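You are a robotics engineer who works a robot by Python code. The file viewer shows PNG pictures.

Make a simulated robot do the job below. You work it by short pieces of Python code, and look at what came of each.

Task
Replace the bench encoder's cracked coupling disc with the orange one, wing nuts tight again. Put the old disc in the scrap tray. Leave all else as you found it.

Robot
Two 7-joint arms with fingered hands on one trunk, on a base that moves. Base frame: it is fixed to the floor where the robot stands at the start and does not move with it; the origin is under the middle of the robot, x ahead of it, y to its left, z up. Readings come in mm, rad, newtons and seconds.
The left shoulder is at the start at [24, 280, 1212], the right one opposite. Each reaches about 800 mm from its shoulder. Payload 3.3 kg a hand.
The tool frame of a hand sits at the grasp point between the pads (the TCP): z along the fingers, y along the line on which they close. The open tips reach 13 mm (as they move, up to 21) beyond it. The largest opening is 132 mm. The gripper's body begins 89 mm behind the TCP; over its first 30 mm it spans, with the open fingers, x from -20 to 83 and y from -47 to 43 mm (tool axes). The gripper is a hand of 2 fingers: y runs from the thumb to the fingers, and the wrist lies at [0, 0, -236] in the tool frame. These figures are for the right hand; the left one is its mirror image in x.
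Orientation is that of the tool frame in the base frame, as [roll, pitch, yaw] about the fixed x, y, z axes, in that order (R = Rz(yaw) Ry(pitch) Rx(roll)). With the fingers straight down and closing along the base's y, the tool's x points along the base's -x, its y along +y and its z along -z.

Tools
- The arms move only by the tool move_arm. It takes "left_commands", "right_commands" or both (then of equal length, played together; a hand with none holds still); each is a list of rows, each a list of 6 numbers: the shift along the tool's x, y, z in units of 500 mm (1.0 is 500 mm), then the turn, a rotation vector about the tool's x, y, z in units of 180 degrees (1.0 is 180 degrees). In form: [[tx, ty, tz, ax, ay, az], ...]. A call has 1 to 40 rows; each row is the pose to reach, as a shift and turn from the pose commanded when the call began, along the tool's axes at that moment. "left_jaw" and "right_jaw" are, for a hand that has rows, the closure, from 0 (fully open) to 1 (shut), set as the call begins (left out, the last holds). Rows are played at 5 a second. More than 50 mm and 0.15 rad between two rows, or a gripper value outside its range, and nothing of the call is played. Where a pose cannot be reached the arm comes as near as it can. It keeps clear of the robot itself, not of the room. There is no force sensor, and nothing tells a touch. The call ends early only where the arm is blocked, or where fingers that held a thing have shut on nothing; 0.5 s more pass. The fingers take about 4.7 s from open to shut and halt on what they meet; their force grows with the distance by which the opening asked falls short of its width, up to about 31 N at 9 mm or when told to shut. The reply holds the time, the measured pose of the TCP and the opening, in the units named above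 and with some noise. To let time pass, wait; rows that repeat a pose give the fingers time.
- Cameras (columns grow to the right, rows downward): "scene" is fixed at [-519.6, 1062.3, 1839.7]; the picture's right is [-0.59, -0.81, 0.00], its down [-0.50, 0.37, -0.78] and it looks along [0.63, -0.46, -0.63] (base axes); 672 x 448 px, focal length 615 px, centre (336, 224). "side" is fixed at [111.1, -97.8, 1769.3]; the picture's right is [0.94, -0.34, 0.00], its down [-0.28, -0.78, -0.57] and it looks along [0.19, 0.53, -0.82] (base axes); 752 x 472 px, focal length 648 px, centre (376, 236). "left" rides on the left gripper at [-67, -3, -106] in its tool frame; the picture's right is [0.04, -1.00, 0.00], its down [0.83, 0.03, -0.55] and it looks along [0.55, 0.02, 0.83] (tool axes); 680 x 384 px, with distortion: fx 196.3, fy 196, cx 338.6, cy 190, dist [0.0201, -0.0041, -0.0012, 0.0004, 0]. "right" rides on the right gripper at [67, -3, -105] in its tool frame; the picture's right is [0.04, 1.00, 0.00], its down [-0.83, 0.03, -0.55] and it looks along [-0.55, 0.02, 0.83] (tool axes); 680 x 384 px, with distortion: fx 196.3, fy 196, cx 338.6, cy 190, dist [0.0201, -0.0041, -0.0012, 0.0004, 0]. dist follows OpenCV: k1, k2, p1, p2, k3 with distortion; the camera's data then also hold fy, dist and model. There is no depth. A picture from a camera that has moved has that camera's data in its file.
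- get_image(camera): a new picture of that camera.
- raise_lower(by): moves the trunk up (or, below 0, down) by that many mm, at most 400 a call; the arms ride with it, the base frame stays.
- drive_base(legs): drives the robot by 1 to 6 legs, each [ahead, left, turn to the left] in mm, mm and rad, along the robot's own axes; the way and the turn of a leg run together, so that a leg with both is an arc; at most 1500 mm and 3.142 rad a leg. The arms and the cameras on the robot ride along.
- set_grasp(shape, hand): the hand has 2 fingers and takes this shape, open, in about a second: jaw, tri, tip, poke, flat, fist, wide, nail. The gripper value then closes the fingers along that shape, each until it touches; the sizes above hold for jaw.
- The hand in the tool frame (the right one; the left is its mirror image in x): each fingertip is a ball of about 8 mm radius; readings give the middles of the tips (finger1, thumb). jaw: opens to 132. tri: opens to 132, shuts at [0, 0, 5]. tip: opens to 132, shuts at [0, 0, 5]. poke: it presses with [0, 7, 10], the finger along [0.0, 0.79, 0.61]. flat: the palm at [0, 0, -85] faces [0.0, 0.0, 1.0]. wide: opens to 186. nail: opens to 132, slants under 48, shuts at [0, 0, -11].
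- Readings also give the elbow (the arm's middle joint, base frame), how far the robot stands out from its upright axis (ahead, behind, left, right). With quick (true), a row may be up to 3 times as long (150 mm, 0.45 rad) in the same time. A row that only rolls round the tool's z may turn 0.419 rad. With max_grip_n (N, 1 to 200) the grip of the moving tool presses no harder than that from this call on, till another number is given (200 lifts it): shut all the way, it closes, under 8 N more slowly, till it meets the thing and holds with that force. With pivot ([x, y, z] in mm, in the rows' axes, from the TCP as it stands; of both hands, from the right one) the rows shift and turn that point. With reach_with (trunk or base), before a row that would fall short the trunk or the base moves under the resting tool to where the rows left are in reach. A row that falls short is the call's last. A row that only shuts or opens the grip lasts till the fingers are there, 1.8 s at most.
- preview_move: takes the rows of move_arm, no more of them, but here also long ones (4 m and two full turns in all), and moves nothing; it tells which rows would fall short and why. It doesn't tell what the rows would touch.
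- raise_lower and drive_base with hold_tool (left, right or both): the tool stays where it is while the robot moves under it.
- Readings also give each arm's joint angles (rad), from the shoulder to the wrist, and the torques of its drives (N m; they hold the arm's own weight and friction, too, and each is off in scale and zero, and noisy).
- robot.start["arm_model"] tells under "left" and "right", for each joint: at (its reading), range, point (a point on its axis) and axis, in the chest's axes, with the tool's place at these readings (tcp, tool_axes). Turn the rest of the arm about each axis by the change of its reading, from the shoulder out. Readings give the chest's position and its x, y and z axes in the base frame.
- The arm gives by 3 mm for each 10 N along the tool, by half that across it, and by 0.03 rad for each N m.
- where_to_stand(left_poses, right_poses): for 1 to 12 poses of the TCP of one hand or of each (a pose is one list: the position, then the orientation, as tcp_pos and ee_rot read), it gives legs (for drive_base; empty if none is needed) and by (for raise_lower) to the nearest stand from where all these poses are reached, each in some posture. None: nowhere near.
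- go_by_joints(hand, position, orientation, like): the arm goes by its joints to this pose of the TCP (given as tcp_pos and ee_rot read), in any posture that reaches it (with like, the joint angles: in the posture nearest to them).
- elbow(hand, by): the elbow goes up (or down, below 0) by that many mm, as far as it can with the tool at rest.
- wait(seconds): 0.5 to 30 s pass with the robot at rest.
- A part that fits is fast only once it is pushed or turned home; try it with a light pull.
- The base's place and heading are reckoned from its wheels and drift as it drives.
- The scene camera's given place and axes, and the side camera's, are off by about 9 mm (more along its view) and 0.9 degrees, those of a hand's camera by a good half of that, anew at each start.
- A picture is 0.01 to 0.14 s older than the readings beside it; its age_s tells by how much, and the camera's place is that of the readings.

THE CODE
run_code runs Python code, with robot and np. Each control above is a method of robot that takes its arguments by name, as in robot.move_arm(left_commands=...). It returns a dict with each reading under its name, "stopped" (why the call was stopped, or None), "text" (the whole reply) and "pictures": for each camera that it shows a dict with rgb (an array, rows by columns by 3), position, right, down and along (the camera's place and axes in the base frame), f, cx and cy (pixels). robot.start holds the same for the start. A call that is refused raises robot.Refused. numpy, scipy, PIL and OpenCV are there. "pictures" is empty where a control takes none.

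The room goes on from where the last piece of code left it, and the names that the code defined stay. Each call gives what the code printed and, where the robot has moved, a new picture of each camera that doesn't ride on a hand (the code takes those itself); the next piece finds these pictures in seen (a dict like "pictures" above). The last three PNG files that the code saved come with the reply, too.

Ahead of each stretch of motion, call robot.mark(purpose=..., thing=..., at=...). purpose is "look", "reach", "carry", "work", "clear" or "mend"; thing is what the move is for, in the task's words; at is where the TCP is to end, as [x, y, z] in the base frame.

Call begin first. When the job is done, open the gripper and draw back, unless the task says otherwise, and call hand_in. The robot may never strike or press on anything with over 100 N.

Request:
begin()

```text
The code runs in /workdir/runs/start0.
time_s: 0.0
left_tcp_pos: [268.1, 393.7, 1156.2]
left_ee_rot: [-3.141, 0.002, 3.141]
left_width: 131.9
left_shape: jaw
left_fingertips: [[-0.3, 74.1, 5.2], [0.3, -74.5, 4.4]]
left_joint angles: [0.014, 2.457, 0.41, 2.068, -1.312, 0.923, -2.316]
left_joint torques: [5.76, 5.63, 3.46, -3.48, 0.02, 0.01, 0.01]
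left_elbow: [49.8, 454.2, 1442.4]
right_tcp_pos: [282.0, 32.9, 1251.0]
right_ee_rot: [-3.14, 0.0, -3.142]
right_width: 131.9
right_shape: jaw
right_fingertips: [[-0.3, 73.5, 4.8], [0.8, -74.1, 4.6]]
right_joint angles: [2.922, -0.284, -2.292, 1.244, -0.007, 1.525, 2.449]
right_joint torques: [6.37, 7.74, 0.27, -5.44, -0.08, -0.05, -0.23]
right_elbow: [108.1, -176.4, 1470.2]
trunk travel left (down, up): [-494.0, 267.0]
robot x, y, heading: [-0.7, 3.6, -0.0]
stands out: [360.0, 280.0, 533.0, 342.0]
chest position: [6.2, 2.4, 1212.2]
chest axes: [[0.9997, 0.0, -0.0234], [0.0, 1.0, -0.002], [0.0234, 0.002, 0.9997]]
at 0 s; pictures: scene, side
```

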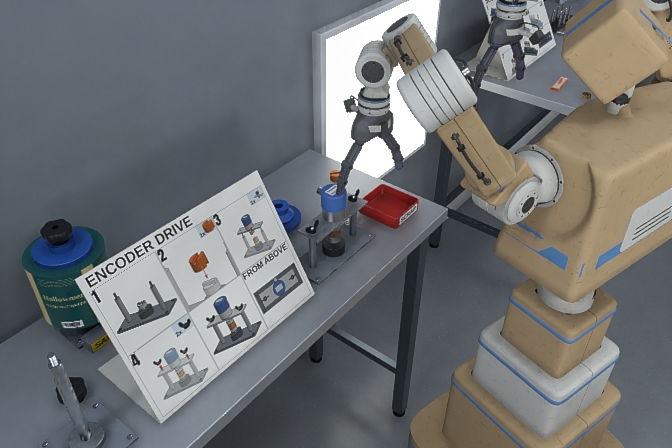

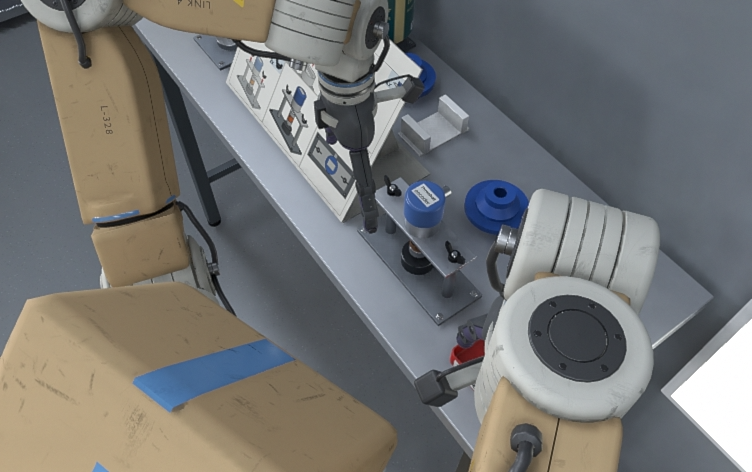

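```python
from PIL import Image
import cv2, json
print(robot.start.keys())
print(robot.start['arm_model'])
def save(p,name,box=None,s=1):
    im=Image.fromarray(np.asarray(p['rgb']).astype(np.uint8))
    if box: im=im.crop(box)
    im=im.resize((int(im.width*s),int(im.height*s)),Image.LANCZOS)
    im.save(name)
P={}
for c in ['scene','side','left','right']:
    r=robot.get_image(camera=c)
    P[c]=r['pictures'][c]
    print({k:v for k,v in P[c].items() if k!='rgb'})
save(P['scene'],'a.png',(60,160,330,430),4)
save(P['left'],'b.png',None,2)
save(P['right'],'c.png',None,2)
```

```text
dict_keys(['stopped', 'text', 'time_s', 'left_tcp_pos', 'left_ee_rot', 'left_width', 'left_shape', 'left_fingertips', 'left_joint angles', 'left_joint torques', 'left_elbow', 'right_tcp_pos', 'right_ee_rot', 'right_width', 'right_shape', 'right_fingertips', 'right_joint angles', 'right_joint torques', 'right_elbow', 'trunk travel left (down, up)', 'robot x, y, heading', 'stands out', 'chest position', 'chest axes', 'pictures', 'arm_model'])
{'left': {'at': [0.01431, 2.45795, 0.41015, 2.06752, -1.31284, 0.92293, -2.31535], 'range': [[-1.15192, 2.96706], [-0.40143, 2.56563], [-2.56563, 2.56563], [0.03491, 2.51327], [-1.46608, 1.46608], [-2.00713, 2.00713], [-3.00197, 3.00197]], 'point': [[17.3, 211.8, 1.3], [17.3, 277.8, 1.4], [16.2, 332.9, 69.3], [39.5, 452.5, 235.1], [211.6, 350.7, 231.1], [254.1, 389.1, 189.5], [255.5, 389.3, 134.6]], 'axis': [[0.0, -1.0, -0.002], [0.9999, 0.0, 0.0164], [0.0128, -0.6301, -0.7764], [0.4082, 0.7121, -0.5712], [-0.4238, -0.4064, -0.8095], [-0.6776, 0.7353, -0.0144], [-0.0248, -0.0033, 0.9997]], 'slides': [False, False, False, False, False, False, False], 'tcp': [260.0, 389.8, -46.7], 'tool_axes': [[-0.9997, -0.0002, -0.0248], [-0.0003, 1.0, 0.0033], [0.0248, 0.0033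, -0.9997]]}, 'right': {'at': [2.92168, -0.28449, -2.29109, 1.2439, -0.00768, 1.52559, 2.44835], 'range': [[-1.15192, 2.96706], [-0.40143, 2.56563], [-2.56563, 2.56563], [0.03491, 2.51327], [-1.46608, 1.46608], [-2.00713, 2.00713], [-3.00197, 3.00197]], 'point': [[17.3, -216.6, 0.5], [17.4, -282.6, 0.3], [35.5, -258.3, 82.3], [94.7, -181.0, 263.6], [220.2, -26.9, 286.4], [265.5, 27.5, 284.5], [266.8, 27.6, 229.5]], 'axis': [[0.0, -1.0, -0.002], [0.9764, 0.0005, -0.2161], [0.2074, 0.2788, 0.9377], [-0.7739, 0.6331, -0.017], [0.0043, 0.0321, 0.9995], [-0.769, 0.639, -0.0173], [0.0246, 0.0026, -0.9997]], 'slides': [False, False, False, False, False, False, False], 'tcp': [271.3, 28.1, 48.2], 'tool_axes': [[-0.9997, 0.0, -0.0246], [-0.0001, 1.0, 0.0026], [0.0246, 0.0026, -0.9997]]}}
{'position': array([-519.6, 1062.3, 1839.7]), 'right': array([-0.5933, -0.805 ,  0.    ]), 'down': array([-0.5046,  0.3719, -0.7791]), 'along': array([ 0.6272, -0.4622, -0.6269]), 'f': 615.4, 'cx': 336.0, 'cy': 224.0, 'age_s': 0.085}
{'position': array([ 111.1,  -97.8, 1769.3]), 'right': array([ 0.9406, -0.3395,  0.    ]), 'down': array([-0.2798, -0.7751, -0.5666]), 'along': array([ 0.1924,  0.5329, -0.824 ]), 'f': 648.4, 'cx': 376.0, 'cy': 236.0, 'age_s': 0.081}
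{'position': array([ 336.1,  391.2, 1261.3]), 'right': array([-4.120e-02, -9.992e-01,  4.000e-04]), 'down': array([-0.8315,  0.0346,  0.5545]), 'along': array([-0.5539,  0.0224, -0.8323]), 'f': 196.3, 'cx': 338.6, 'cy': 190.0, 'fy': 196.0, 'dist': array([ 0.0201, -0.0041, -0.0012,  0.0004,  0.    ]), 'model': 'radial', 'age_s': 0.091}
{'position': array([ 216.2,   30.6, 1357.8]), 'right': array([-0.0405,  0.9992, -0.0012]), 'down': array([0.8329, 0.0344, 0.5525]), 'along': array([ 0.552 ,  0.0214, -0.8336]), 'f': 196.3, 'cx': 338.6, 'cy': 190.0, 'fy': 196.0, 'dist': array([ 0.0201, -0.0041, -0.0012,  0.0004,  0.    ]), 'model': 'radial', 'age_s': 0.081}
at 0 s; pictures: a.png, b.png, c.png
```

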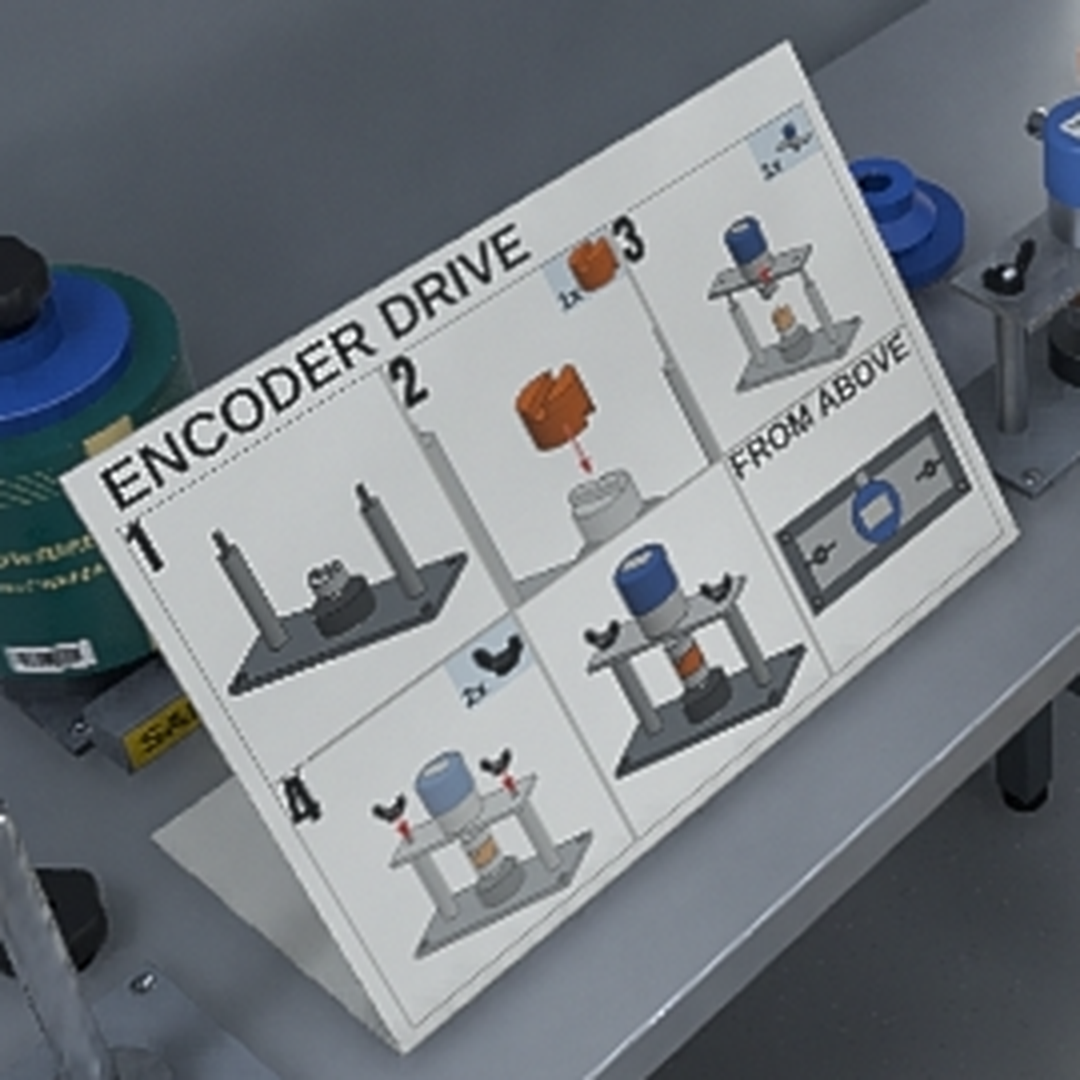

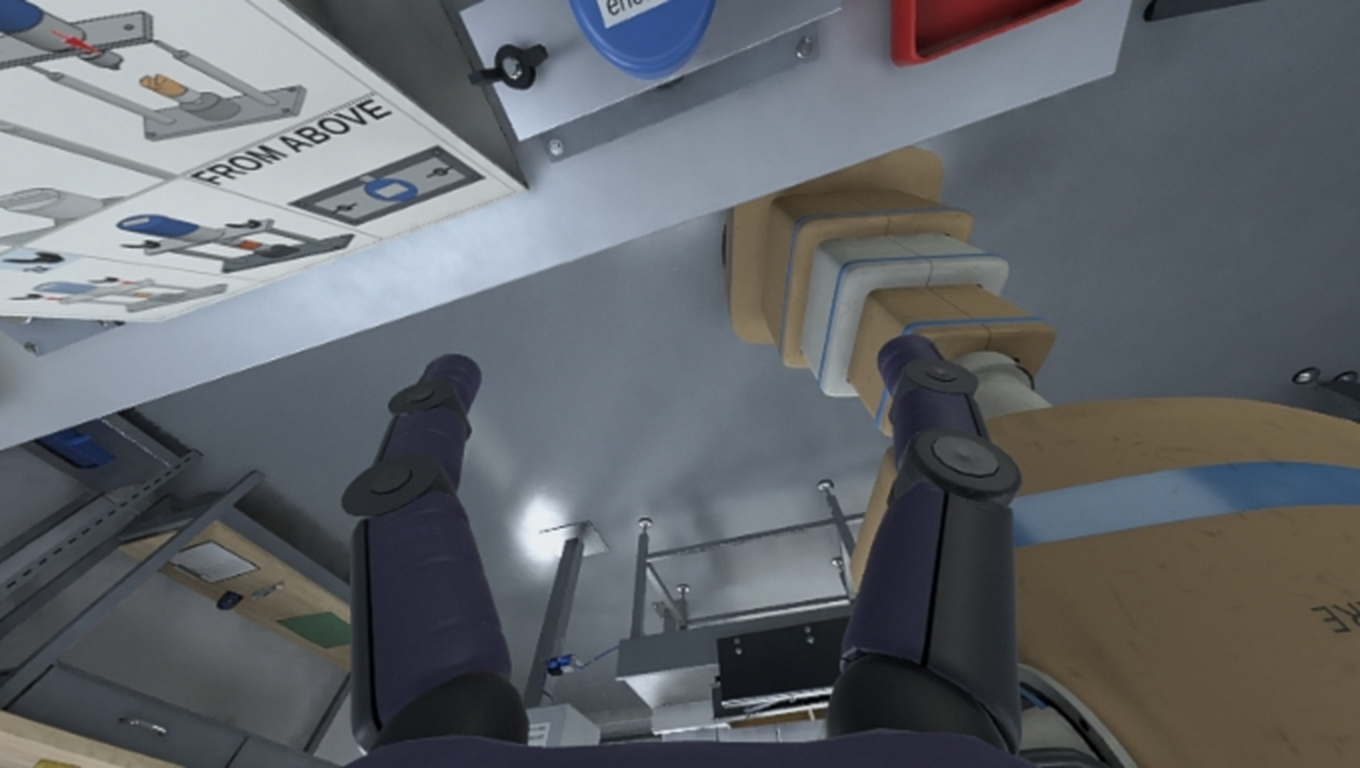

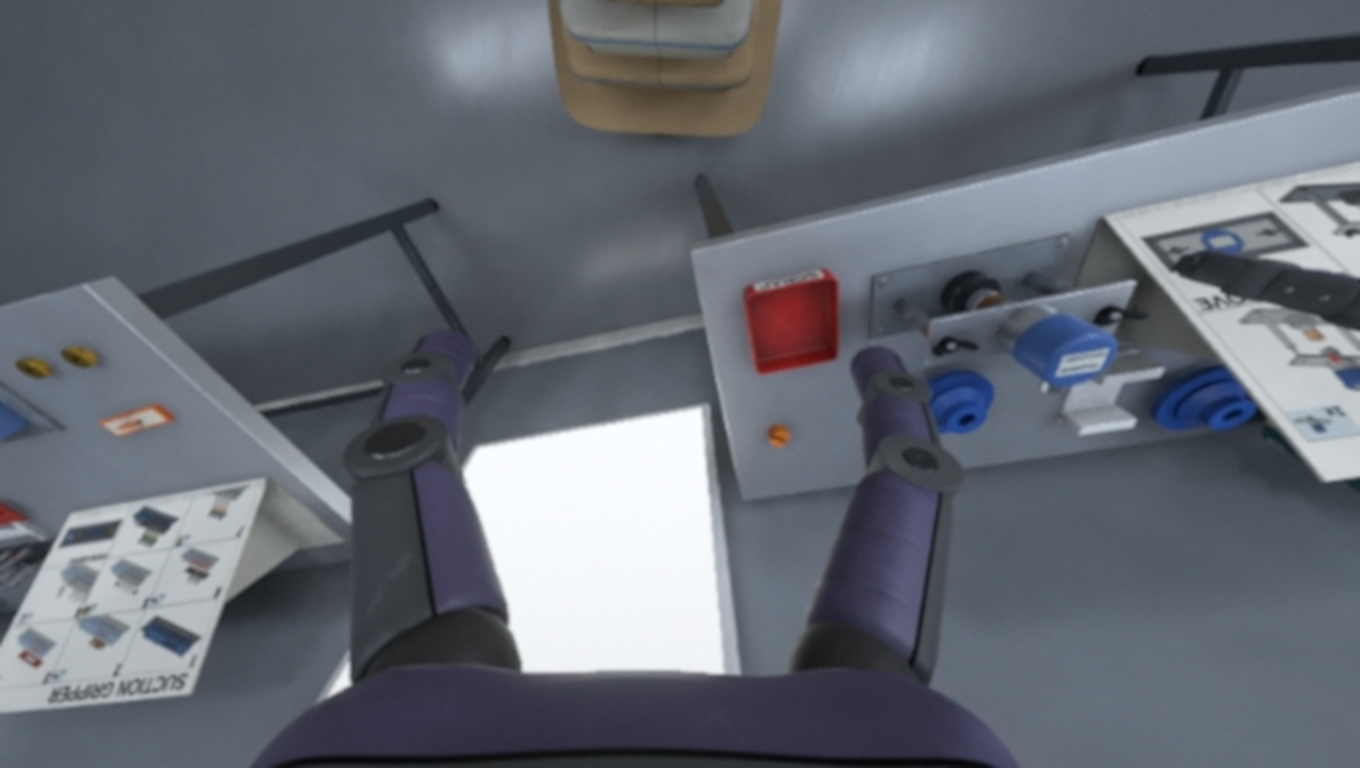

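```python
def avg(c,n=8):
    ps=[robot.get_image(camera=c)['pictures'][c] for _ in range(n)]
    p=dict(ps[-1]); p['rgb']=np.mean([q['rgb'].astype(float) for q in ps],0)
    for k in ['position','right','down','along']: p[k]=np.mean([q[k] for q in ps],0)
    return p
P0={c:avg(c) for c in ['scene','side','left','right']}
save(P0['scene'],'a.png',(260,140,450,300),6)
save(P0['side'],'b.png',(340,80,560,380),4)
save(P0['right'],'c.png',(340,90,640,260),5)
```

```text
at 0 s; pictures: a.png, b.png, c.png
```

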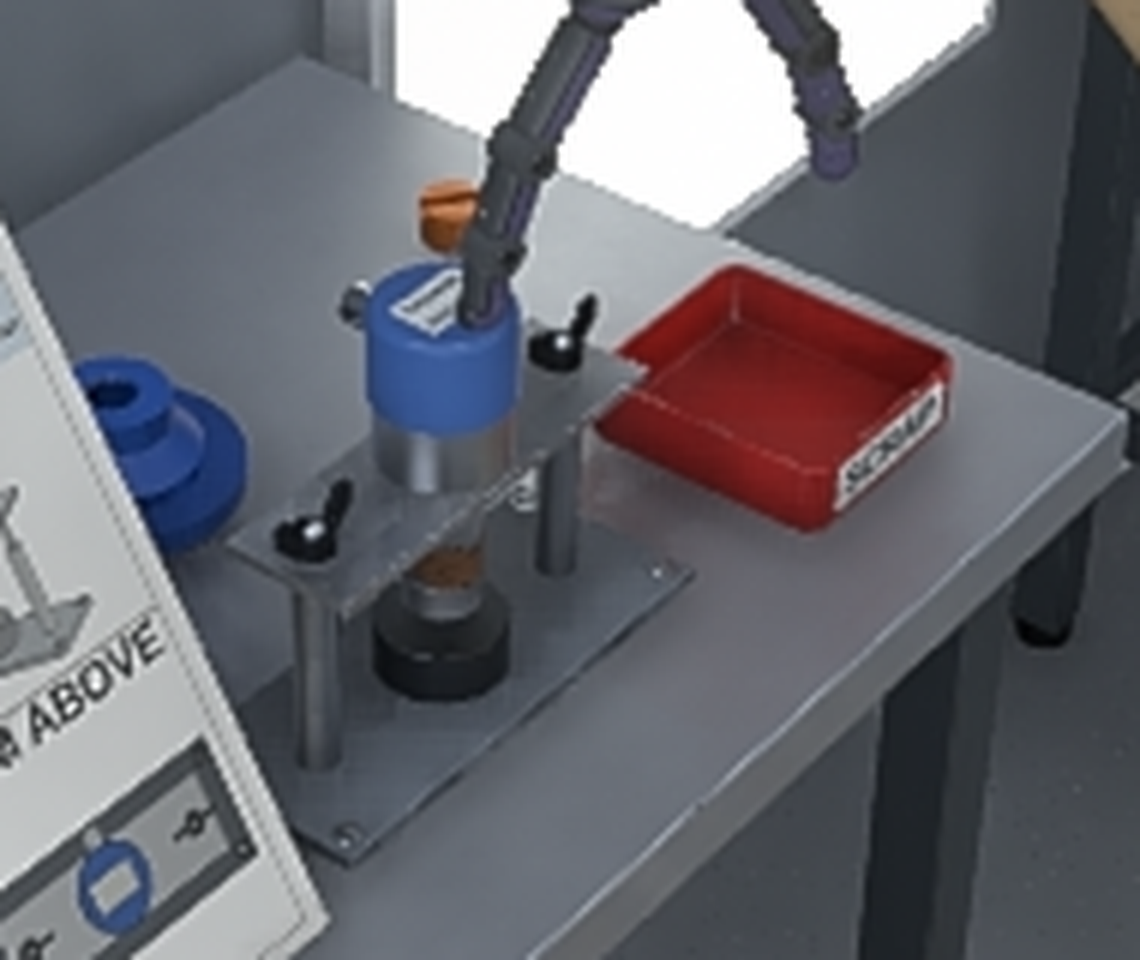

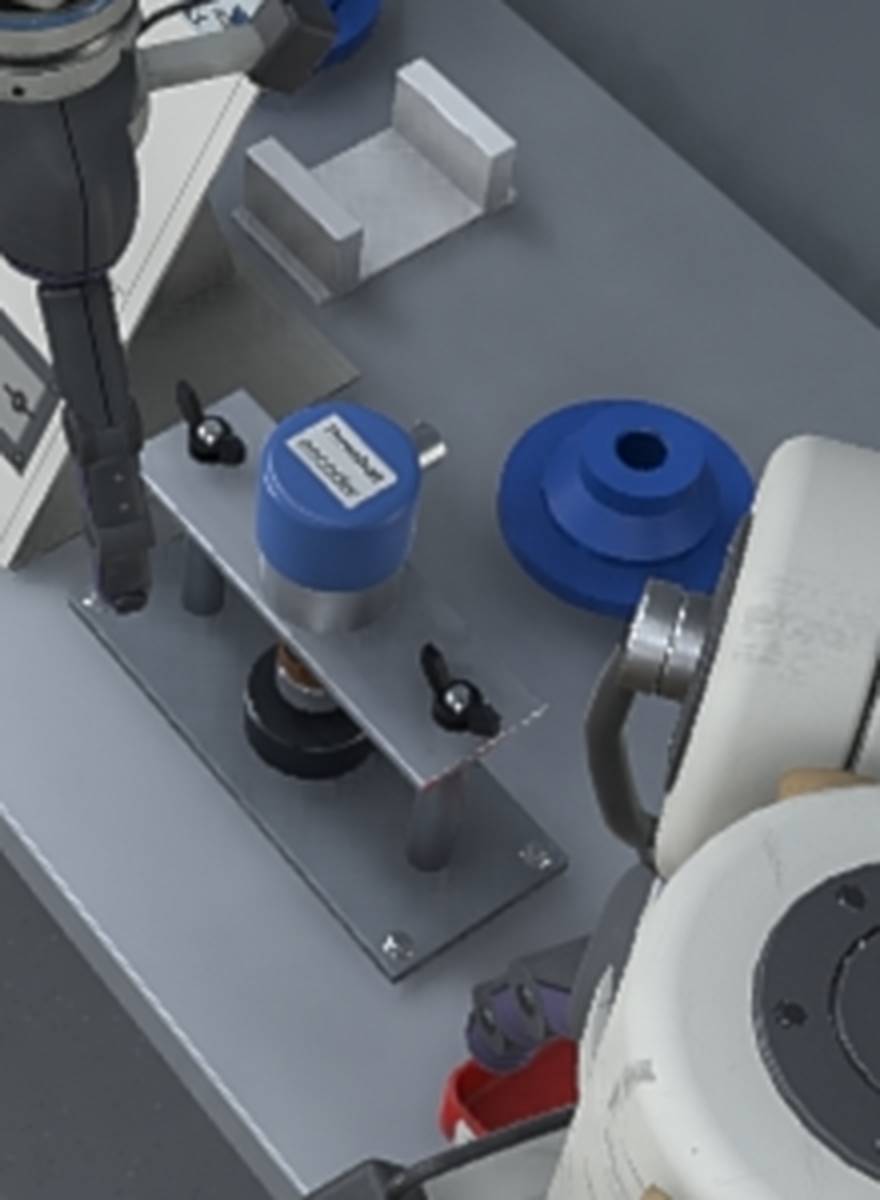

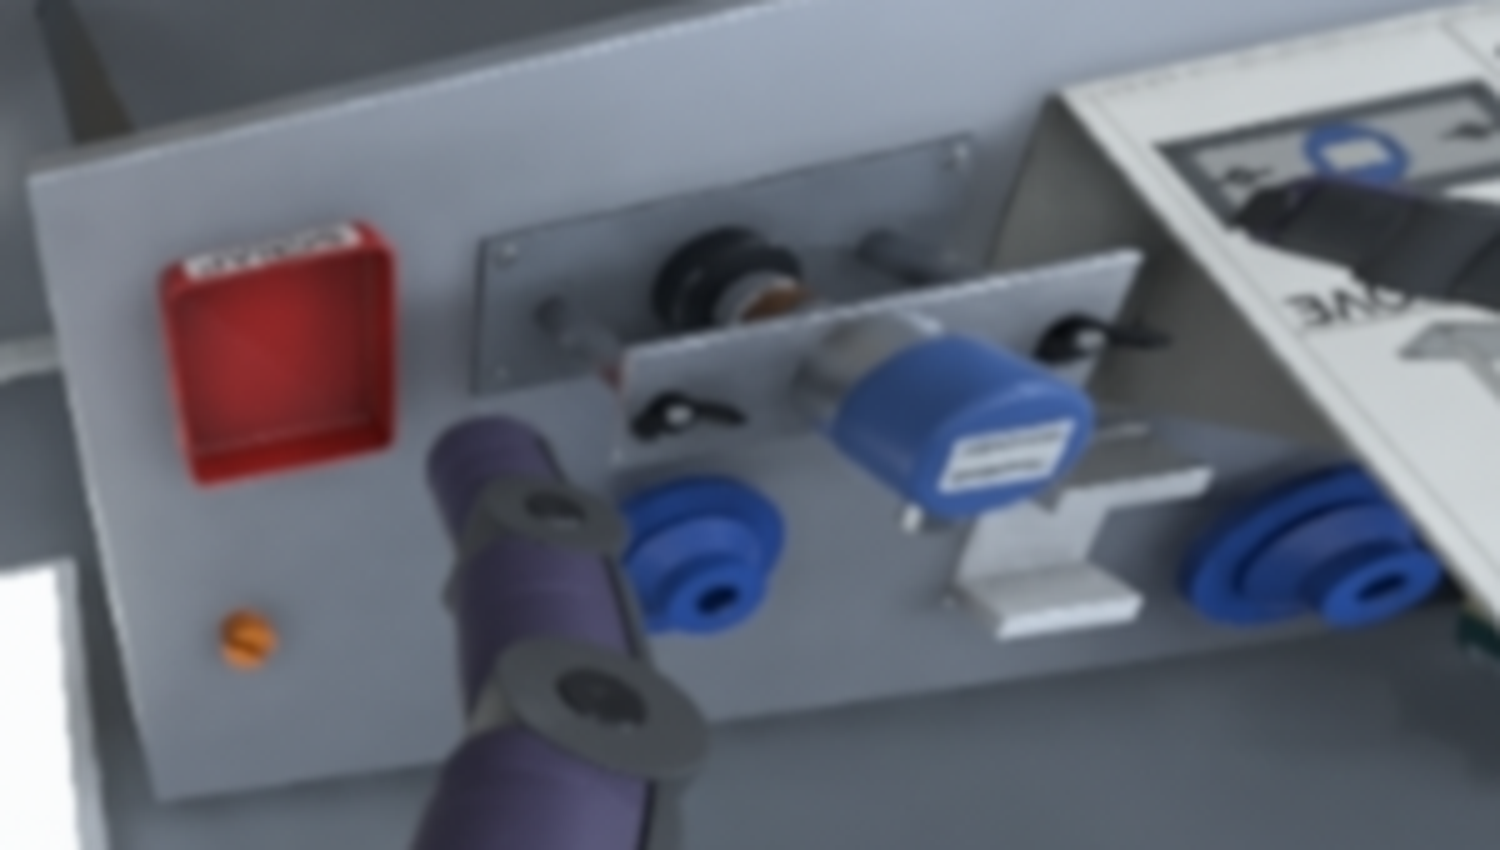

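```python
from scipy.spatial.transform import Rotation as Rot
from scipy.optimize import least_squares
np.set_printoptions(precision=3,suppress=True,linewidth=160)
def camR(p): 
    M=np.stack([p['right'],p['down'],p['along']],1); U,_,V=np.linalg.svd(M); return U@V
def Kd(p):
    return np.array([[p['f'],0,p['cx']],[0,p.get('fy',p['f']),p['cy']],[0,0,1.]]), np.array(p.get('dist',np.zeros(5)),float)
def proj(p,X,d=None):
    X=np.atleast_2d(X).astype(float); R=camR(p); c=np.array(p['position'],float)
    if d is not None: c=c+R@d[:3]; R=R@Rot.from_rotvec(d[3:]).as_matrix()
    Y=(X-c)@R; K,D=Kd(p)
    x=Y[:,0]/Y[:,2]; y=Y[:,1]/Y[:,2]; r2=x*x+y*y
    k=1+D[0]*r2+D[1]*r2**2+D[4]*r2**3
    xd=x*k+2*D[2]*x*y+D[3]*(r2+2*x*x); yd=y*k+D[2]*(r2+2*y*y)+2*D[3]*x*y
    return np.stack([K[0,0]*xd+K[0,2],K[1,1]*yd+K[1,2]],1)
def ray(p,uv,d=None):
    K,D=Kd(p); R=camR(p); c=np.array(p['position'],float)
    if d is not None: c=c+R@d[:3]; R=R@Rot.from_rotvec(d[3:]).as_matrix()
    n=cv2.undistortPointsIter(np.array([[uv]],float),K,D,None,None,(3,100,1e-10))[0,0]
    v=R@np.array([n[0],n[1],1]); return c,v/np.linalg.norm(v)
def onz(p,uv,z,d=None):
    c,v=ray(p,uv,d); return c+v*(z-c[2])/v[2]
def tri(rs):
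    A=np.zeros((3,3));b=np.zeros(3)
    for c,v in rs:
        M=np.eye(3)-np.outer(v,v);A+=M;b+=M@c
    return np.linalg.solve(A,b)
cv={'scene':lambda u,v:(260+u/6,140+v/6),'side':lambda u,v:(340+u/4,80+v/4),'right':lambda u,v:(340+u/5,90+v/5),'left':lambda u,v:(u/2,v/2)}
obs={
'studA':dict(scene=(315,530),side=(208,435),right=(1088,342),left=(512,67)),
'studB':dict(scene=(563,345),side=(457,697),right=(680,413)),
'scFL':dict(scene=(347,836),side=(90,602),right=(957,155),left=(556,148)),
'scFR':dict(scene=(660,571),side=(397,945),right=(507,255),left=(804,47)),
'scBR':dict(side=(535,855),right=(497,373)),
'tabFR':dict(scene=(1125,410),right=(30,182),left=(1113,72)),
'tabBR':dict(scene=(303,55),right=(163,798),side=((712-340)*4,(295-80)*4)),
'brFL':dict(scene=(340,603),right=(1140,253),left=(520,140)),
'brBL':dict(scene=(228,542),side=(245,390),left=(462,10)),
'brFR':dict(scene=(648,368),side=(425,783),right=(628,352),left=(840,8)),
'brBR':dict(side=(548,704),right=(615,460)),
'enc':dict(scene=(443,305),side=(340,461),right=(1007,457)),
'disc':dict(scene=(450,198),right=(247,643)),
'boardFR':dict(scene=(328,920),side=(8,567),right=(1060,92),left=(527,188)),
'trayFL':dict(scene=(815,472),right=(385,232),left=(900,62)),
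'trayBR':dict(scene=(735,266),right=(197,483)),
'restB1':dict(side=(515,143),right=(1002,637)),
'restB2':dict(side=(421,59),right=(1143,608)),
'cone':dict(side=(642,450),right=(715,598),scene=(112,395)),
}
O={k:{c:cv[c](*uv) for c,uv in o.items()} for k,o in obs.items()}
X0={k:tri([ray(P0[c],uv) for c,uv in o.items()]) for k,o in O.items()}
cams=['scene','side','left','right']; ks=list(O)
sig={'scene':np.r_[5,5,8,[.009]*3],'side':np.r_[5,5,8,[.009]*3],'left':np.r_[3,3,4,[.006]*3],'right':np.r_[3,3,4,[.006]*3]}
def res(x):
    d={c:x[6*i:6*i+6] for i,c in enumerate(cams)}; X=x[24:].reshape(-1,3); r=[]
    for k,Xk in zip(ks,X):
        for c,uv in O[k].items(): r+=list((proj(P0[c],Xk,d[c])[0]-uv)/0.6)
    for c in cams: r+=list(d[c]/sig[c])
    return np.array(r)
s=least_squares(res,np.r_[np.zeros(24),np.concatenate([X0[k] for k in ks])],loss='soft_l1',x_scale='jac')
D={c:s.x[6*i:6*i+6] for i,c in enumerate(cams)}; X=dict(zip(ks,s.x[24:].reshape(-1,3)))
for c in cams: print(c,D[c])
for k in ks: print(k,X0[k].round(1),X[k].round(1),[ (proj(P0[c],X[k],D[c])[0]-uv).round(1).tolist() for c,uv in O[k].items()])
```

```text
scene [ 0.296 -2.769  0.427  0.008  0.001 -0.007]
side [ 4.952  0.809 -8.425  0.002  0.01   0.003]
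left [ 0.336 -2.43   1.264 -0.002  0.001  0.   ]
right [ 2.708 -2.257 -4.948 -0.005  0.003 -0.001]
studA [358.9 481.8 983.3] [361.2 476.  993.8] [[-0.1, 0.0], [0.2, -0.7], [-0.1, -0.8], [0.2, 0.0]]
studB [397.7 336.8 982.2] [401.  331.4 993.4] [[-0.2, -0.1], [-0.0, 0.3], [0.1, 0.0]]
scFL [315.3 498.1 868.2] [318.7 491.5 880.2] [[0.5, 0.3], [1.1, -0.1], [0.1, -0.0], [-0.2, 0.2]]
scFR [371.1 300.6 870. ] [373.8 297.2 881.9] [[0.3, -0.5], [0.3, 0.1], [-0.1, 0.1], [-0.7, 0.2]]
scBR [426.  306.5 896.8] [446.2 323.1 865.8] [[-0.1, -0.1], [-0.2, 0.1]]
tabFR [350.1  52.5 857.5] [348.4  57.4 873.6] [[0.1, -0.2], [0.1, -0.3], [-0.1, -0.2]]
tabBR [791.8 189.8 866.5] [798.7 185.5 875.6] [[-0.1, -0.0], [0.0, 0.1], [-0.0, 0.1]]
brFL [330.9 489.3 971.6] [329.1 484.1 984.2] [[1.1, 0.2], [0.2, -0.2], [-0.1, -0.3]]
brBL [379.2 505.8 974.5] [385.4 498.7 983.4] [[-0.1, -0.1], [-0.1, 0.1], [-0.0, -0.0]]
brFR [375.8 308.7 974.9] [378.2 306.  984.7] [[-0.0, -0.1], [0.1, 0.8], [0.7, 0.2], [-0.1, -0.0]]
brBR [429.3 325.9 976.1] [440.3 331.6 968.7] [[-0.4, -0.1], [-0.4, 0.4]]
enc [ 378.1  409.4 1044.2] [ 381.2  403.7 1054.3] [[-0.1, -0.3], [0.0, -0.4], [-0.3, -0.8]]
disc [640.6 213.2 870.4] [633.3 214.6 889.6] [[0.3, 0.4], [0.1, 0.8]]
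boardFR [286.3 529.5 866.6] [290.2 522.7 878.4] [[-0.6, -0.1], [-0.2, -0.1], [-0.0, -0.1], [0.4, -0.1]]
trayFL [362.6 226.2 886.9] [360.8 228.9 895.1] [[-0.6, 4.4], [0.2, 0.4], [0.6, 0.2]]
trayBR [505.8 155.8 885.7] [498.5 157.6 906.3] [[-0.2, -0.2], [-0.1, -0.3]]
restB1 [571.8 642.2 914.9] [579.9 643.6 917.8] [[0.1, 0.0], [0.1, -0.1]]
restB2 [556.6 720.1 904.5] [557.9 705.9 922. ] [[-0.8, -0.0], [-0.4, 1.6]]
cone [542.9 456.1 922.1] [546.5 451.  932.3] [[0.2, 0.1], [0.3, -0.1], [0.1, 0.1]]
at 0 s; pictures: none, as the robot has not moved
```

```python
th=np.radians(15.6); ea=np.array([np.cos(th),np.sin(th),0]); el=np.array([-np.sin(th),np.cos(th),0])
T=lambda X:np.array([X@ea,X@el,X[2]]); B=lambda a,l,z:a*ea+l*el+np.array([0,0,z])
for k in ks: print(k,T(X[k]).round(1))
bt=tri([ray(P0['scene'],(60+787/4,160+40/4),D['scene']),ray(P0['right'],(1325/2,481/2),D['right'])]); print('board top',bt,T(bt))
for z in (150,250,300): print('base front',onz(P0['right'],(330,67),z,D['right']),onz(P0['right'],(284,58),z,D['right']),onz(P0['right'],(380,60),z,D['right']))
print('leg',T(onz(P0['right'],(351,89),0,D['right'])),T(onz(P0['scene'],(398,414),0,D['scene'])))
print('col', tri([ray(P0['right'],(330,27),D['right']),ray(P0['left'],(465,118),D['left'])]))
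AM=robot.start['arm_model']
def fk(h,q,full=False):
    m=AM[h]; R=np.eye(3); t=np.zeros(3); pts=[]
    for i in range(7):
        p=np.array(m['point'][i]); a=np.array(m['axis'][i]); a=a/np.linalg.norm(a)
        pts.append(R@p+t)
        Ri=Rot.from_rotvec(a*(q[i]-m['at'][i])).as_matrix()
        t=R@(p-Ri@p)+t; R=R@Ri
    pos=R@np.array(m['tcp'])+t; Rt=R@np.array(m['tool_axes']).T
    return (pos,Rt,pts) if full else (pos,Rt)
def Rdown(yaw): return Rot.from_euler('xyz',[np.pi,0,np.pi+yaw]).as_matrix()
def pose(p,yaw): return list(map(float,p))+[np.pi,0,float((np.pi+yaw+np.pi)%(2*np.pi)-np.pi)]
L=[pose(B(476,361,1000),th),pose(B(476,286,1040),th),pose(B(476,286,1130),th),pose(B(400,330,885),th)]
Rr=[pose(B(476,211,1000),th),pose(B(476,286,925),th),pose(B(476,286,1020),th),pose(B(667,36,885),th),pose(B(465,70,900),th),pose(B(400,200,885),th)]
print(robot.where_to_stand(left_poses=L,right_poses=Rr))
print(robot.where_to_stand(left_poses=L+Rr+[pose(B(700,500,980),th)]))
print(robot.where_to_stand(left_poses=L))
```

```text
studA [475.9 361.3 993.8]
studB [475.3 211.4 993.4]
scFL [439.1 387.7 880.2]
scFR [439.9 185.8 881.9]
scBR [516.7 191.2 865.8]
tabFR [351.  -38.4 873.6]
tabBR [819.2 -36.1 875.6]
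brFL [447.2 377.7 984.2]
brBL [505.3 376.6 983.4]
brFR [446.6 193.  984.7]
brBR [513.2 200.9 968.7]
enc [ 475.7  286.3 1054.3]
disc [667.7  36.4 889.6]
boardFR [420.1 425.4 878.4]
trayFL [409.1 123.4 895.1]
trayBR [522.5  17.8 906.3]
restB1 [731.6 463.9 917.8]
restB2 [727.1 529.9 922. ]
cone [647.7 287.4 932.3]
board top [ 436.038  560.737 1139.189] [ 570.768  422.822 1139.189]
base front [254.318  -9.595 150.   ] [ 226.682 -243.692  150.   ] [213.903 244.891 150.   ]
base front [250.78   -6.067 250.   ] [ 225.426 -220.828  250.   ] [213.703 227.399 250.   ]
base front [249.011  -4.303 300.   ] [ 224.798 -209.396  300.   ] [213.603 218.653 300.   ]
leg [385.858  13.459   0.   ] [391.647  27.271   0.   ]
col [151.279   1.688 614.324]
{'stopped': None, 'text': 'legs: None\nby: None', 'legs': None, 'by': None, 'pictures': {}}
{'stopped': None, 'text': 'legs: None\nby: None', 'legs': None, 'by': None, 'pictures': {}}
{'stopped': None, 'text': 'legs: []\nby: 0.0', 'legs': [], 'by': 0.0, 'pictures': {}}
at 0 s; pictures: scene, side
```

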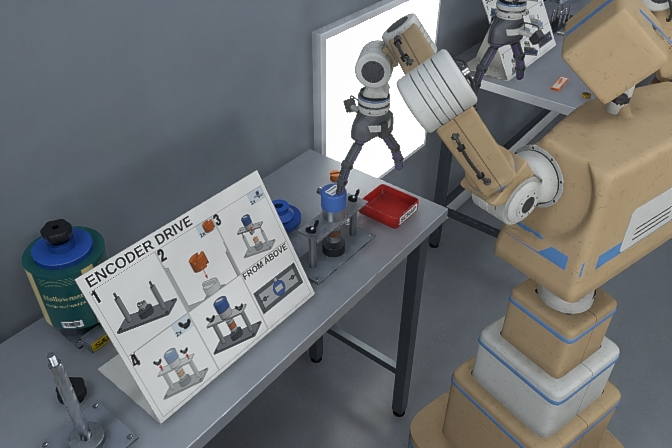

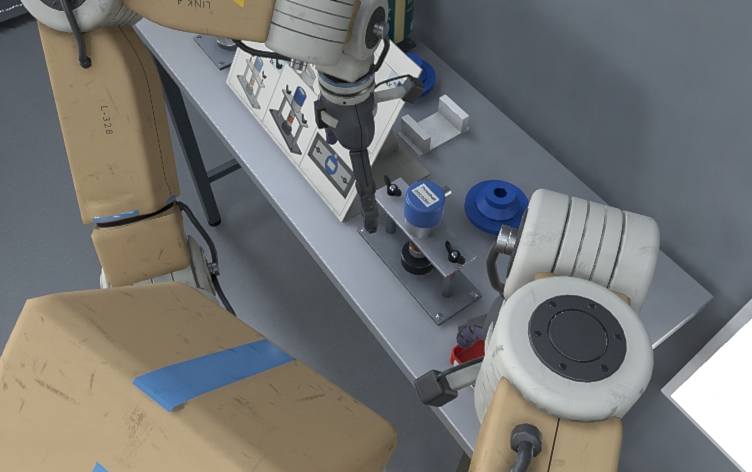

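```python
C0=np.array(robot.start['chest position']); CR0=np.array(robot.start['chest axes']).T
def chest(a,l,hd,dz):
    Rz=Rot.from_euler('z',hd).as_matrix(); return B(a,l,0)+Rz@C0+[0,0,dz],Rz@CR0
def ik(h,p,R,ch,q0,free7=False):
    c,CR=ch; pl=CR.T@(np.array(p)-c); Rl=CR.T@R; rg=np.array(AM[h]['range']).copy()
    if free7: rg[6]=[-20,20]
    def f(q):
        pp,RR=fk(h,q); return np.r_[pp-pl,200*Rot.from_matrix(RR@Rl.T).as_rotvec(),0.5*(q-q0)]
    s=least_squares(f,np.clip(q0,rg[:,0]+1e-3,rg[:,1]-1e-3),bounds=(rg[:,0],rg[:,1]),max_nfev=60)
    return s.x,np.linalg.norm(s.fun[:6]),c+CR@fk(h,s.x,True)[2][3]
tl=dict(A=(476,361,1000),enc=(476,286,1040),encup=(476,286,1130),park=(400,500,1200),nA=(395,340,885))
tr=dict(B=(476,211,1000),old=(476,286,925),oldup=(476,286,1020),tray=(465,70,920),new=(667,36,885),newup=(667,36,1020),nB=(395,190,885))
for st in [(120,300,th,0),(140,310,th,0),(140,310,th,-60),(100,220,th,-60)]:
    ch=chest(*st); print('stand',st)
    for h,t in (('left',tl),('right',tr)):
        q=np.array(AM[h]['at'])
        for k,v in t.items():
            q,e,elb=ik(h,B(*v),Rdown(th),ch,q,True); print('  ',h,k,q.round(2),round(e,1),T(elb).round())
for n,v in tr.items():
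    print(n,robot.where_to_stand(right_poses=[pose(B(*v),th)])['text'].replace('\n',' '))
print(robot.where_to_stand(left_poses=[pose(B(*tr['new']),th)])['text'])
```

```text
stand (120, 300, np.float64(0.2722713633111154), 0)
   left A [-1.15  2.57  1.39  2.12 -1.06  0.23 -1.5 ] 90.7 [ 385.  715. 1308.]
   left enc [-1.15  2.57  1.47  2.13 -0.96  0.24 -1.43] 132.9 [ 384.  715. 1311.]
   left encup [-0.95  2.57  1.54  2.08 -0.99  0.44 -1.35] 134.4 [ 359.  715. 1358.]
   left park [-0.48  2.57  1.4   2.02 -1.47  0.96 -1.68] 22.0 [ 272.  715. 1438.]
   left nA [-1.15  2.57  0.99  2.35 -0.68 -0.04 -1.47] 120.7 [ 387.  719. 1298.]
   right B [ 2.53 -0.2  -2.57  1.84 -0.24  0.66  2.  ] 0.0 [ 329.   92. 1427.]
   right old [ 2.28 -0.4  -2.5   1.6  -0.32  0.59  2.08] 0.0 [ 361.  149. 1360.]
   right oldup [ 2.5  -0.32 -2.41  1.61 -0.33  0.81  2.08] 0.0 [ 327.  129. 1413.]
   right tray [ 2.27  0.29 -2.57  2.08 -0.63  0.26  1.58] 0.0 [ 380.  -48. 1372.]
   right new [ 1.66 -0.01 -2.57  0.47 -1.03  0.88  0.71] 2.1 [ 435.   39. 1207.]
   right newup [ 1.96  0.   -2.57  0.6  -1.23  1.    0.61] 9.3 [ 423.   35. 1297.]
   right nB [ 1.94  0.08 -2.08  2.12 -0.99  0.06  1.97] 0.0 [ 423.   22. 1299.]
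stand (140, 310, np.float64(0.2722713633111154), 0)
   left A [-1.15  2.57  1.41  2.18 -1.05  0.23 -1.44] 93.9 [ 405.  725. 1309.]
   left enc [-1.15  2.57  1.49  2.18 -0.95  0.24 -1.38] 136.6 [ 404.  725. 1311.]
   left encup [-0.93  2.57  1.54  2.13 -0.95  0.45 -1.28] 137.1 [ 376.  725. 1362.]
   left park [-0.49  2.57  1.49  2.07 -1.47  0.99 -1.58] 20.7 [ 293.  725. 1438.]
   left nA [-1.15  2.57  1.    2.39 -0.66 -0.05 -1.44] 127.2 [ 407.  729. 1298.]
   right B [ 2.59 -0.18 -2.57  1.95 -0.21  0.61  2.03] 0.0 [ 338.   97. 1438.]
   right old [ 2.34 -0.4  -2.51  1.72 -0.25  0.53  2.14] 0.0 [ 371.  159. 1374.]
   right oldup [ 2.57 -0.3  -2.42  1.73 -0.26  0.76  2.14] 0.0 [ 334.  134. 1426.]
   right tray [ 2.29  0.34 -2.57  2.17 -0.65  0.2   1.59] 0.0 [ 394.  -52. 1374.]
   right new [ 1.81  0.12 -2.57  0.89 -0.85  0.74  0.94] 0.0 [ 453.    9. 1252.]
   right newup [ 2.02  0.06 -2.57  0.75 -1.19  0.98  0.67] 0.0 [ 438.   29. 1313.]
   right nB [ 1.97  0.07 -2.11  2.22 -0.94  0.02  2.05] 0.0 [ 440.   33. 1308.]
stand (140, 310, np.float64(0.2722713633111154), -60)
   left A [-1.08  2.57  1.55  2.15 -1.15  0.37 -1.41] 92.5 [ 396.  725. 1269.]
   left enc [-1.03  2.57  1.55  2.15 -0.97  0.38 -1.32] 136.4 [ 389.  725. 1282.]
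   left encup [-0.77  2.57  1.53  2.07 -0.92  0.59 -1.24] 140.3 [ 349.  725. 1334.]
   left park [-0.29  2.57  1.36  1.95 -1.47  1.11 -1.72] 39.3 [ 249.  726. 1398.]
   left nA [-1.15  2.57  1.25  2.4  -0.85  0.08 -1.3 ] 110.7 [ 406.  726. 1245.]
   right B [ 2.74 -0.15 -2.57  1.91 -0.16  0.79  2.04] 0.0 [ 303.   88. 1403.]
   right old [ 2.52 -0.36 -2.49  1.74 -0.18  0.67  2.18] 0.0 [ 342.  150. 1351.]
   right oldup [ 2.7  -0.27 -2.43  1.67 -0.18  0.94  2.17] 0.0 [ 305.  126. 1390.]
   right tray [ 2.49  0.34 -2.57  2.19 -0.65  0.39  1.6 ] 0.0 [ 356.  -53. 1357.]
   right new [ 1.94  0.12 -2.57  0.93 -0.93  0.82  0.9 ] 0.0 [ 445.    9. 1230.]
   right newup [ 2.11  0.03 -2.57  0.68 -1.36  1.05  0.52] 9.6 [ 428.   37. 1277.]
   right nB [ 2.13  0.14 -1.98  2.28 -0.99  0.2   2.09] 0.0 [ 421.   14. 1292.]
stand (100, 220, np.float64(0.2722713633111154), -60)
   left A [-1.08  2.57  1.53  1.97 -1.39  0.4  -1.67] 51.9 [ 356.  635. 1269.]
   left enc [-1.    2.57  1.53  2.01 -1.19  0.44 -1.53] 92.6 [ 345.  635. 1287.]
   left encup [-0.76  2.57  1.5   1.93 -1.18  0.64 -1.52] 101.9 [ 308.  635. 1335.]
   left park [-0.13  2.57  0.9   1.84 -1.47  1.07 -2.15] 35.3 [ 180.  640. 1403.]
   left nA [-1.15  2.57  1.25  2.3  -1.05  0.14 -1.41] 57.1 [ 366.  636. 1245.]
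   right B [ 2.58 -0.38 -2.57  1.48 -0.07  0.98  2.18] 0.0 [ 289.   61. 1361.]
   right old [ 2.01 -0.4  -1.9   1.08 -1.24  0.55  1.52] 13.9 [ 363.   78. 1248.]
   right oldup [ 2.4  -0.4  -2.16  1.18 -0.8   1.    1.8 ] 16.4 [ 313.   75. 1330.]
   right tray [ 2.35  0.11 -2.38  1.91 -0.69  0.51  1.71] 0.0 [ 350.  -73. 1338.]
   right new [ 1.79 -0.15 -2.57  0.51 -1.02  0.94  0.88] 16.9 [ 408.   -2. 1184.]
   right newup [ 2.09 -0.12 -2.57  0.64 -1.13  1.07  0.83] 30.6 [ 387.   -9. 1269.]
   right nB [ 2.08 -0.12 -1.96  1.85 -1.01  0.35  1.97] 0.0 [ 381.    2. 1277.]
B legs: [[0.0, 375.0, 0.0]] by: 0.0
old legs: [[75.0, 375.0, 0.0]] by: 0.0
oldup legs: [[75.0, 375.0, 0.0]] by: 100.0
tray legs: [[0.0, 75.0, 0.0], [0.0, 0.0, 0.524]] by: 0.0
new legs: [[150.0, 375.0, 0.0], [0.0, 0.0, 0.262]] by: 0.0
newup legs: [[150.0, 375.0, 0.0], [0.0, 0.0, 0.262]] by: 0.0
nB legs: [[0.0, 300.0, 0.0]] by: 0.0
legs: [[75.0, 0.0, 0.0], [0.0, 0.0, -0.524]]
by: 0.0
at 0 s; pictures: scene, side
```

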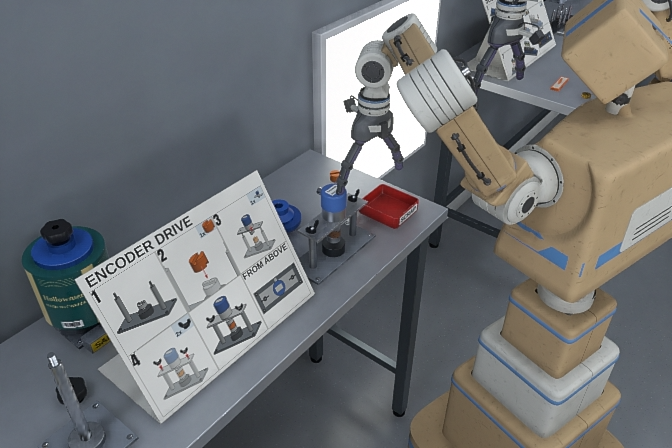

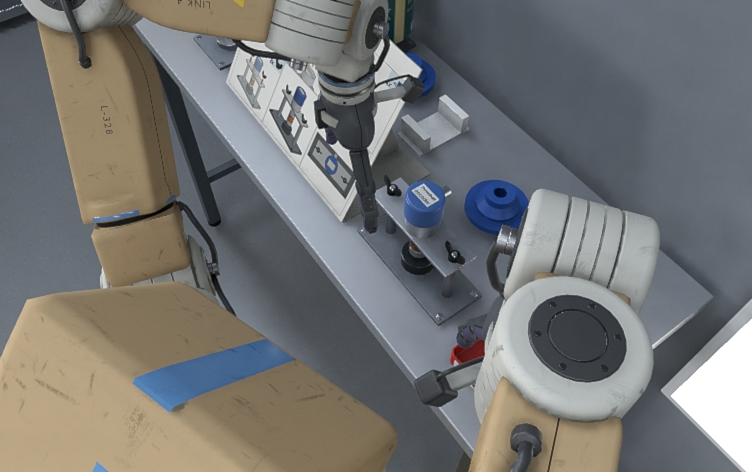

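```python
def fkb(h,Q):
    m=AM[h]; n=len(Q); R=np.tile(np.eye(3),(n,1,1)); t=np.zeros((n,3)); pts=[];axs=[]
    for i in range(7):
        p=np.array(m['point'][i]); a=np.array(m['axis'][i]); a=a/np.linalg.norm(a)
        pts.append(R@p+t); axs.append(R@a)
        Ri=Rot.from_rotvec(np.outer(Q[:,i]-m['at'][i],a)).as_matrix()
        t=np.einsum('nij,nj->ni',R,p-Ri@p)+t; R=R@Ri
    return R@np.array(m['tcp'])+t, R@np.array(m['tool_axes']).T, np.stack(pts,1), np.stack(axs,1)
def ikb(h,Pl,Rl,Q,it=60,free7=True,mg=0.03):
    rg=np.array(AM[h]['range']).copy(); rg[:,0]+=mg; rg[:,1]-=mg
    if free7: rg[6]=[-20,20]
    Q=Q.copy()
    for _ in range(it):
        p,R,pts,axs=fkb(h,Q)
        e=np.concatenate([Pl-p,200*Rot.from_matrix(Rl@R.transpose(0,2,1)).as_rotvec()],1)
        J=np.concatenate([np.cross(axs,p[:,None]-pts),200*axs],2).transpose(0,2,1)
        for k in range(2):
            dq=np.einsum('nji,nj->ni',J,np.linalg.solve(J@J.transpose(0,2,1)+100*np.eye(6),e[...,None])[...,0])
            blk=((Q<=rg[:,0]+1e-6)&(dq<0))|((Q>=rg[:,1]-1e-6)&(dq>0)); J=J*(~blk)[:,None,:]
        dq*=np.minimum(1,0.3/np.abs(dq).max(1,keepdims=True).clip(1e-9)); Q=np.clip(Q+dq,rg[:,0],rg[:,1])
    return Q,np.linalg.norm(e,axis=1),pts
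rng=np.random.default_rng(0)
def allik(h,p,R,ch,n=200):
    c,CR=ch; rg=np.array(AM[h]['range']); Q=rng.uniform(rg[:,0],rg[:,1],(n,7))
    Q,e,pts=ikb(h,CR.T@(p-c),CR.T@R,Q); ok=e<1; Q=Q[ok]; Q[:,6]=(Q[:,6]+np.pi)%(2*np.pi)-np.pi
    return Q,(pts[ok][:,3]@CR.T+c)
def show(h,v,st,yaw=None):
    Q,E=allik(h,B(*v),Rdown(th if yaw is None else yaw),chest(*st)); rg=np.array(AM[h]['range'])
    mg=np.minimum(Q-rg[:,0],rg[:,1]-Q)[:,:6].min(1) if len(Q) else []; out=[]
    for i in np.argsort(-np.array(mg)):
        if all(np.abs(Q[i,:6]-Q[j,:6]).max()>1.0 for j in out): out.append(i)
    print(h,v,len(Q))
    for i in out[:4]: print('     ',Q[i].round(2),round(mg[i],2),T(E[i]).round())
for st in [(140,310,th,0),(140,310,th,150)]:
    print(st)
    for k in ['A','enc','encup','nA']: show('left',tl[k],st)
    for k in ['B','old','new']: show('right',tr[k],st)
```

```text
(140, 310, np.float64(0.2722713633111154), 0)
left (476, 361, 1000) 33
      [ 2.21 -0.04 -1.99  1.75 -1.02  0.53 -1.33] 0.36 [ 406.  552. 1371.]
left (476, 286, 1040) 47
      [ 2.18 -0.28 -1.8   1.34 -1.31  0.64 -1.5 ] 0.12 [ 394.  483. 1358.]
left (476, 286, 1130) 45
      [ 2.59 -0.32 -2.12  1.32 -0.83  1.11 -1.33] 0.08 [ 322.  475. 1431.]
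left (395, 340, 885) 31
      [ 1.94 -0.2  -2.02  1.94 -0.97  0.14 -1.04] 0.21 [ 431.  508. 1298.]
right (476, 211, 1000) 35
      [ 2.24  0.1  -2.04  1.89 -1.    0.5   1.78] 0.47 [ 404.   25. 1380.]
right (476, 286, 925) 33
      [ 1.9  -0.13 -1.9   1.6  -1.19  0.3   1.74] 0.27 [ 438.   93. 1291.]
right (667, 36, 885) 118
      [ 1.7   0.12 -2.3   0.66 -1.17  0.62  0.63] 0.27 [ 455.   16. 1225.]
      [ 1.69 -0.14  2.28  0.64  1.19  0.61  2.56] 0.26 [ 455.   49. 1223.]
      [ 1.16 -0.07 -0.31  0.52  1.28 -1.83 -2.65] 0.18 [ 438.   60. 1116.]
      [ 1.15  0.05  0.31  0.53 -1.27 -1.84 -0.48] 0.16 [ 438.    7. 1114.]
(140, 310, np.float64(0.2722713633111154), 150)
left (476, 361, 1000) 45
      [ 1.73 -0.07 -2.01  1.62 -1.12  0.11 -1.45] 0.33 [ 451.  543. 1390.]
left (476, 286, 1040) 31
      [ 1.69 -0.29 -1.79  1.3  -1.35  0.16 -1.55] 0.11 [ 434.  480. 1384.]
left (476, 286, 1130) 44
      [ 1.99 -0.28 -1.78  1.37 -1.33  0.43 -1.48] 0.13 [ 418.  484. 1462.]
left (395, 340, 885) 81
      [ 1.31 -0.16 -2.01  1.54 -1.17 -0.27 -1.43] 0.24 [ 432.  519. 1271.]
      [ 0.13 -0.11 -0.83  1.67  0.02 -1.83  2.38] 0.18 [ 214.  537. 1079.]
      [ 0.35 -0.07 -1.24  1.57  1.04 -1.9   1.79] 0.1 [ 264.  543. 1092.]
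      [ 0.07 -0.37 -0.32  1.54 -1.18 -1.93  3.09] 0.03 [ 204.  476. 1096.]
right (476, 211, 1000) 40
      [ 1.81  0.05 -2.12  1.78 -1.    0.1   1.7 ] 0.44 [ 452.   40. 1410.]
right (476, 286, 925) 95
      [ 1.41 -0.16 -1.91  1.29 -1.22 -0.09  1.46] 0.24 [ 440.  103. 1302.]
      [ 0.34 -0.25 -0.64  1.48 -0.02 -1.88 -0.87] 0.12 [ 271.  119. 1106.]
      [ 0.52 -0.2  -1.04  1.35  1.04 -1.96 -1.55] 0.05 [ 310.  112. 1123.]
right (667, 36, 885) 50
      [ 0.93  0.01 -0.03  0.44 -0.14 -1.35 -1.43] 0.41 [ 411.   27. 1207.]
at 0 s; pictures: none, as the robot has not moved
```

```python
ch=chest(0,0,0,0); q0=np.array(AM['left']['at'])
for tgt in ([290,280,1170],[290,330,1180]):
    Q,E=allik('left',np.array(tgt,float),Rdown(0),ch,400); rg=np.array(AM['left']['range'])
    ok=Q[:,1]<1.5; Q=Q[ok];E=E[ok]; mg=np.minimum(Q-rg[:,0],rg[:,1]-Q)[:,:6].min(1); i=np.argmax(mg); print(Q[i],mg[i],E[i])
    s=np.linspace(0,1,9)[:,None]; p,R,pts,_=fkb('left',q0+s*(Q[i]-q0))
    print(np.c_[p@CR0.T+C0,R[:,:,2],pts[:,3]@CR0.T+C0].round(2))
print(T(onz(P0['side'],(214,224),0,D['side'])))
save(P0['left'],'a.png',(200,0,440,100),6)
save(P0['scene'],'b.png',(160,215,240,315),12)
save(P0['scene'],'c.png',(280,200,672,448),3)
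```

```text
[ 2.843  0.588 -2.195  2.027 -1.346  0.955 -1.926] 0.11970993889714876 [ 119.546  422.663 1449.582]
[[ 265.03  392.11 1158.65    0.02    0.     -1.     51.19  455.37 1445.4 ]
 [ 248.1   420.44 1153.01    0.16   -0.25   -0.95  -10.64  509.98 1390.58]
 [ 249.02  407.27 1131.73    0.23   -0.5    -0.83  -27.85  548.92 1316.46]
 [ 264.38  361.27 1118.6     0.19   -0.7    -0.69    1.59  569.24 1252.72]
 [ 277.38  300.66 1120.73    0.05   -0.79   -0.61   61.93  570.06 1224.41]
 [ 278.6   247.58 1128.62   -0.11   -0.74   -0.66  126.24  552.6  1242.43]
 [ 275.03  221.37 1132.97   -0.19   -0.57   -0.8   167.07  519.68 1300.33]
 [ 279.33  232.61 1140.25   -0.13   -0.3    -0.94  166.15  475.07 1377.97]
 [ 290.    280.01 1170.      0.02    0.     -1.    119.55  422.66 1449.58]]
[ 2.936  0.63  -2.365  1.963 -1.435  0.962 -2.181] 0.030596675021561826 [  98.737  435.688 1448.909]
[[ 265.03  392.11 1158.65    0.02    0.     -1.     51.19  455.37 1445.4 ]
 [ 245.43  425.55 1152.81    0.16   -0.25   -0.96  -12.93  509.41 1390.85]
 [ 244.13  415.63 1128.4     0.23   -0.5    -0.83  -31.64  548.22 1316.31]
 [ 259.16  371.95 1111.18    0.19   -0.7    -0.69   -2.97  568.89 1252.43]
 [ 273.66  314.63 1109.73    0.04   -0.78   -0.62   56.55  570.71 1224.8 ]
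 [ 278.22  267.58 1115.7    -0.11   -0.73   -0.67  118.98  555.05 1244.05]
 [ 279.27  250.61 1122.05   -0.18   -0.55   -0.81  156.39  524.87 1302.81]
 [ 285.9   272.91 1137.57   -0.12   -0.29   -0.95  150.72  483.89 1379.93]
 [ 290.    330.01 1180.      0.02    0.     -1.     98.74  435.69 1448.91]]
[ 396.73 1212.72    0.  ]
at 0 s; pictures: a.png, b.png, c.png
```

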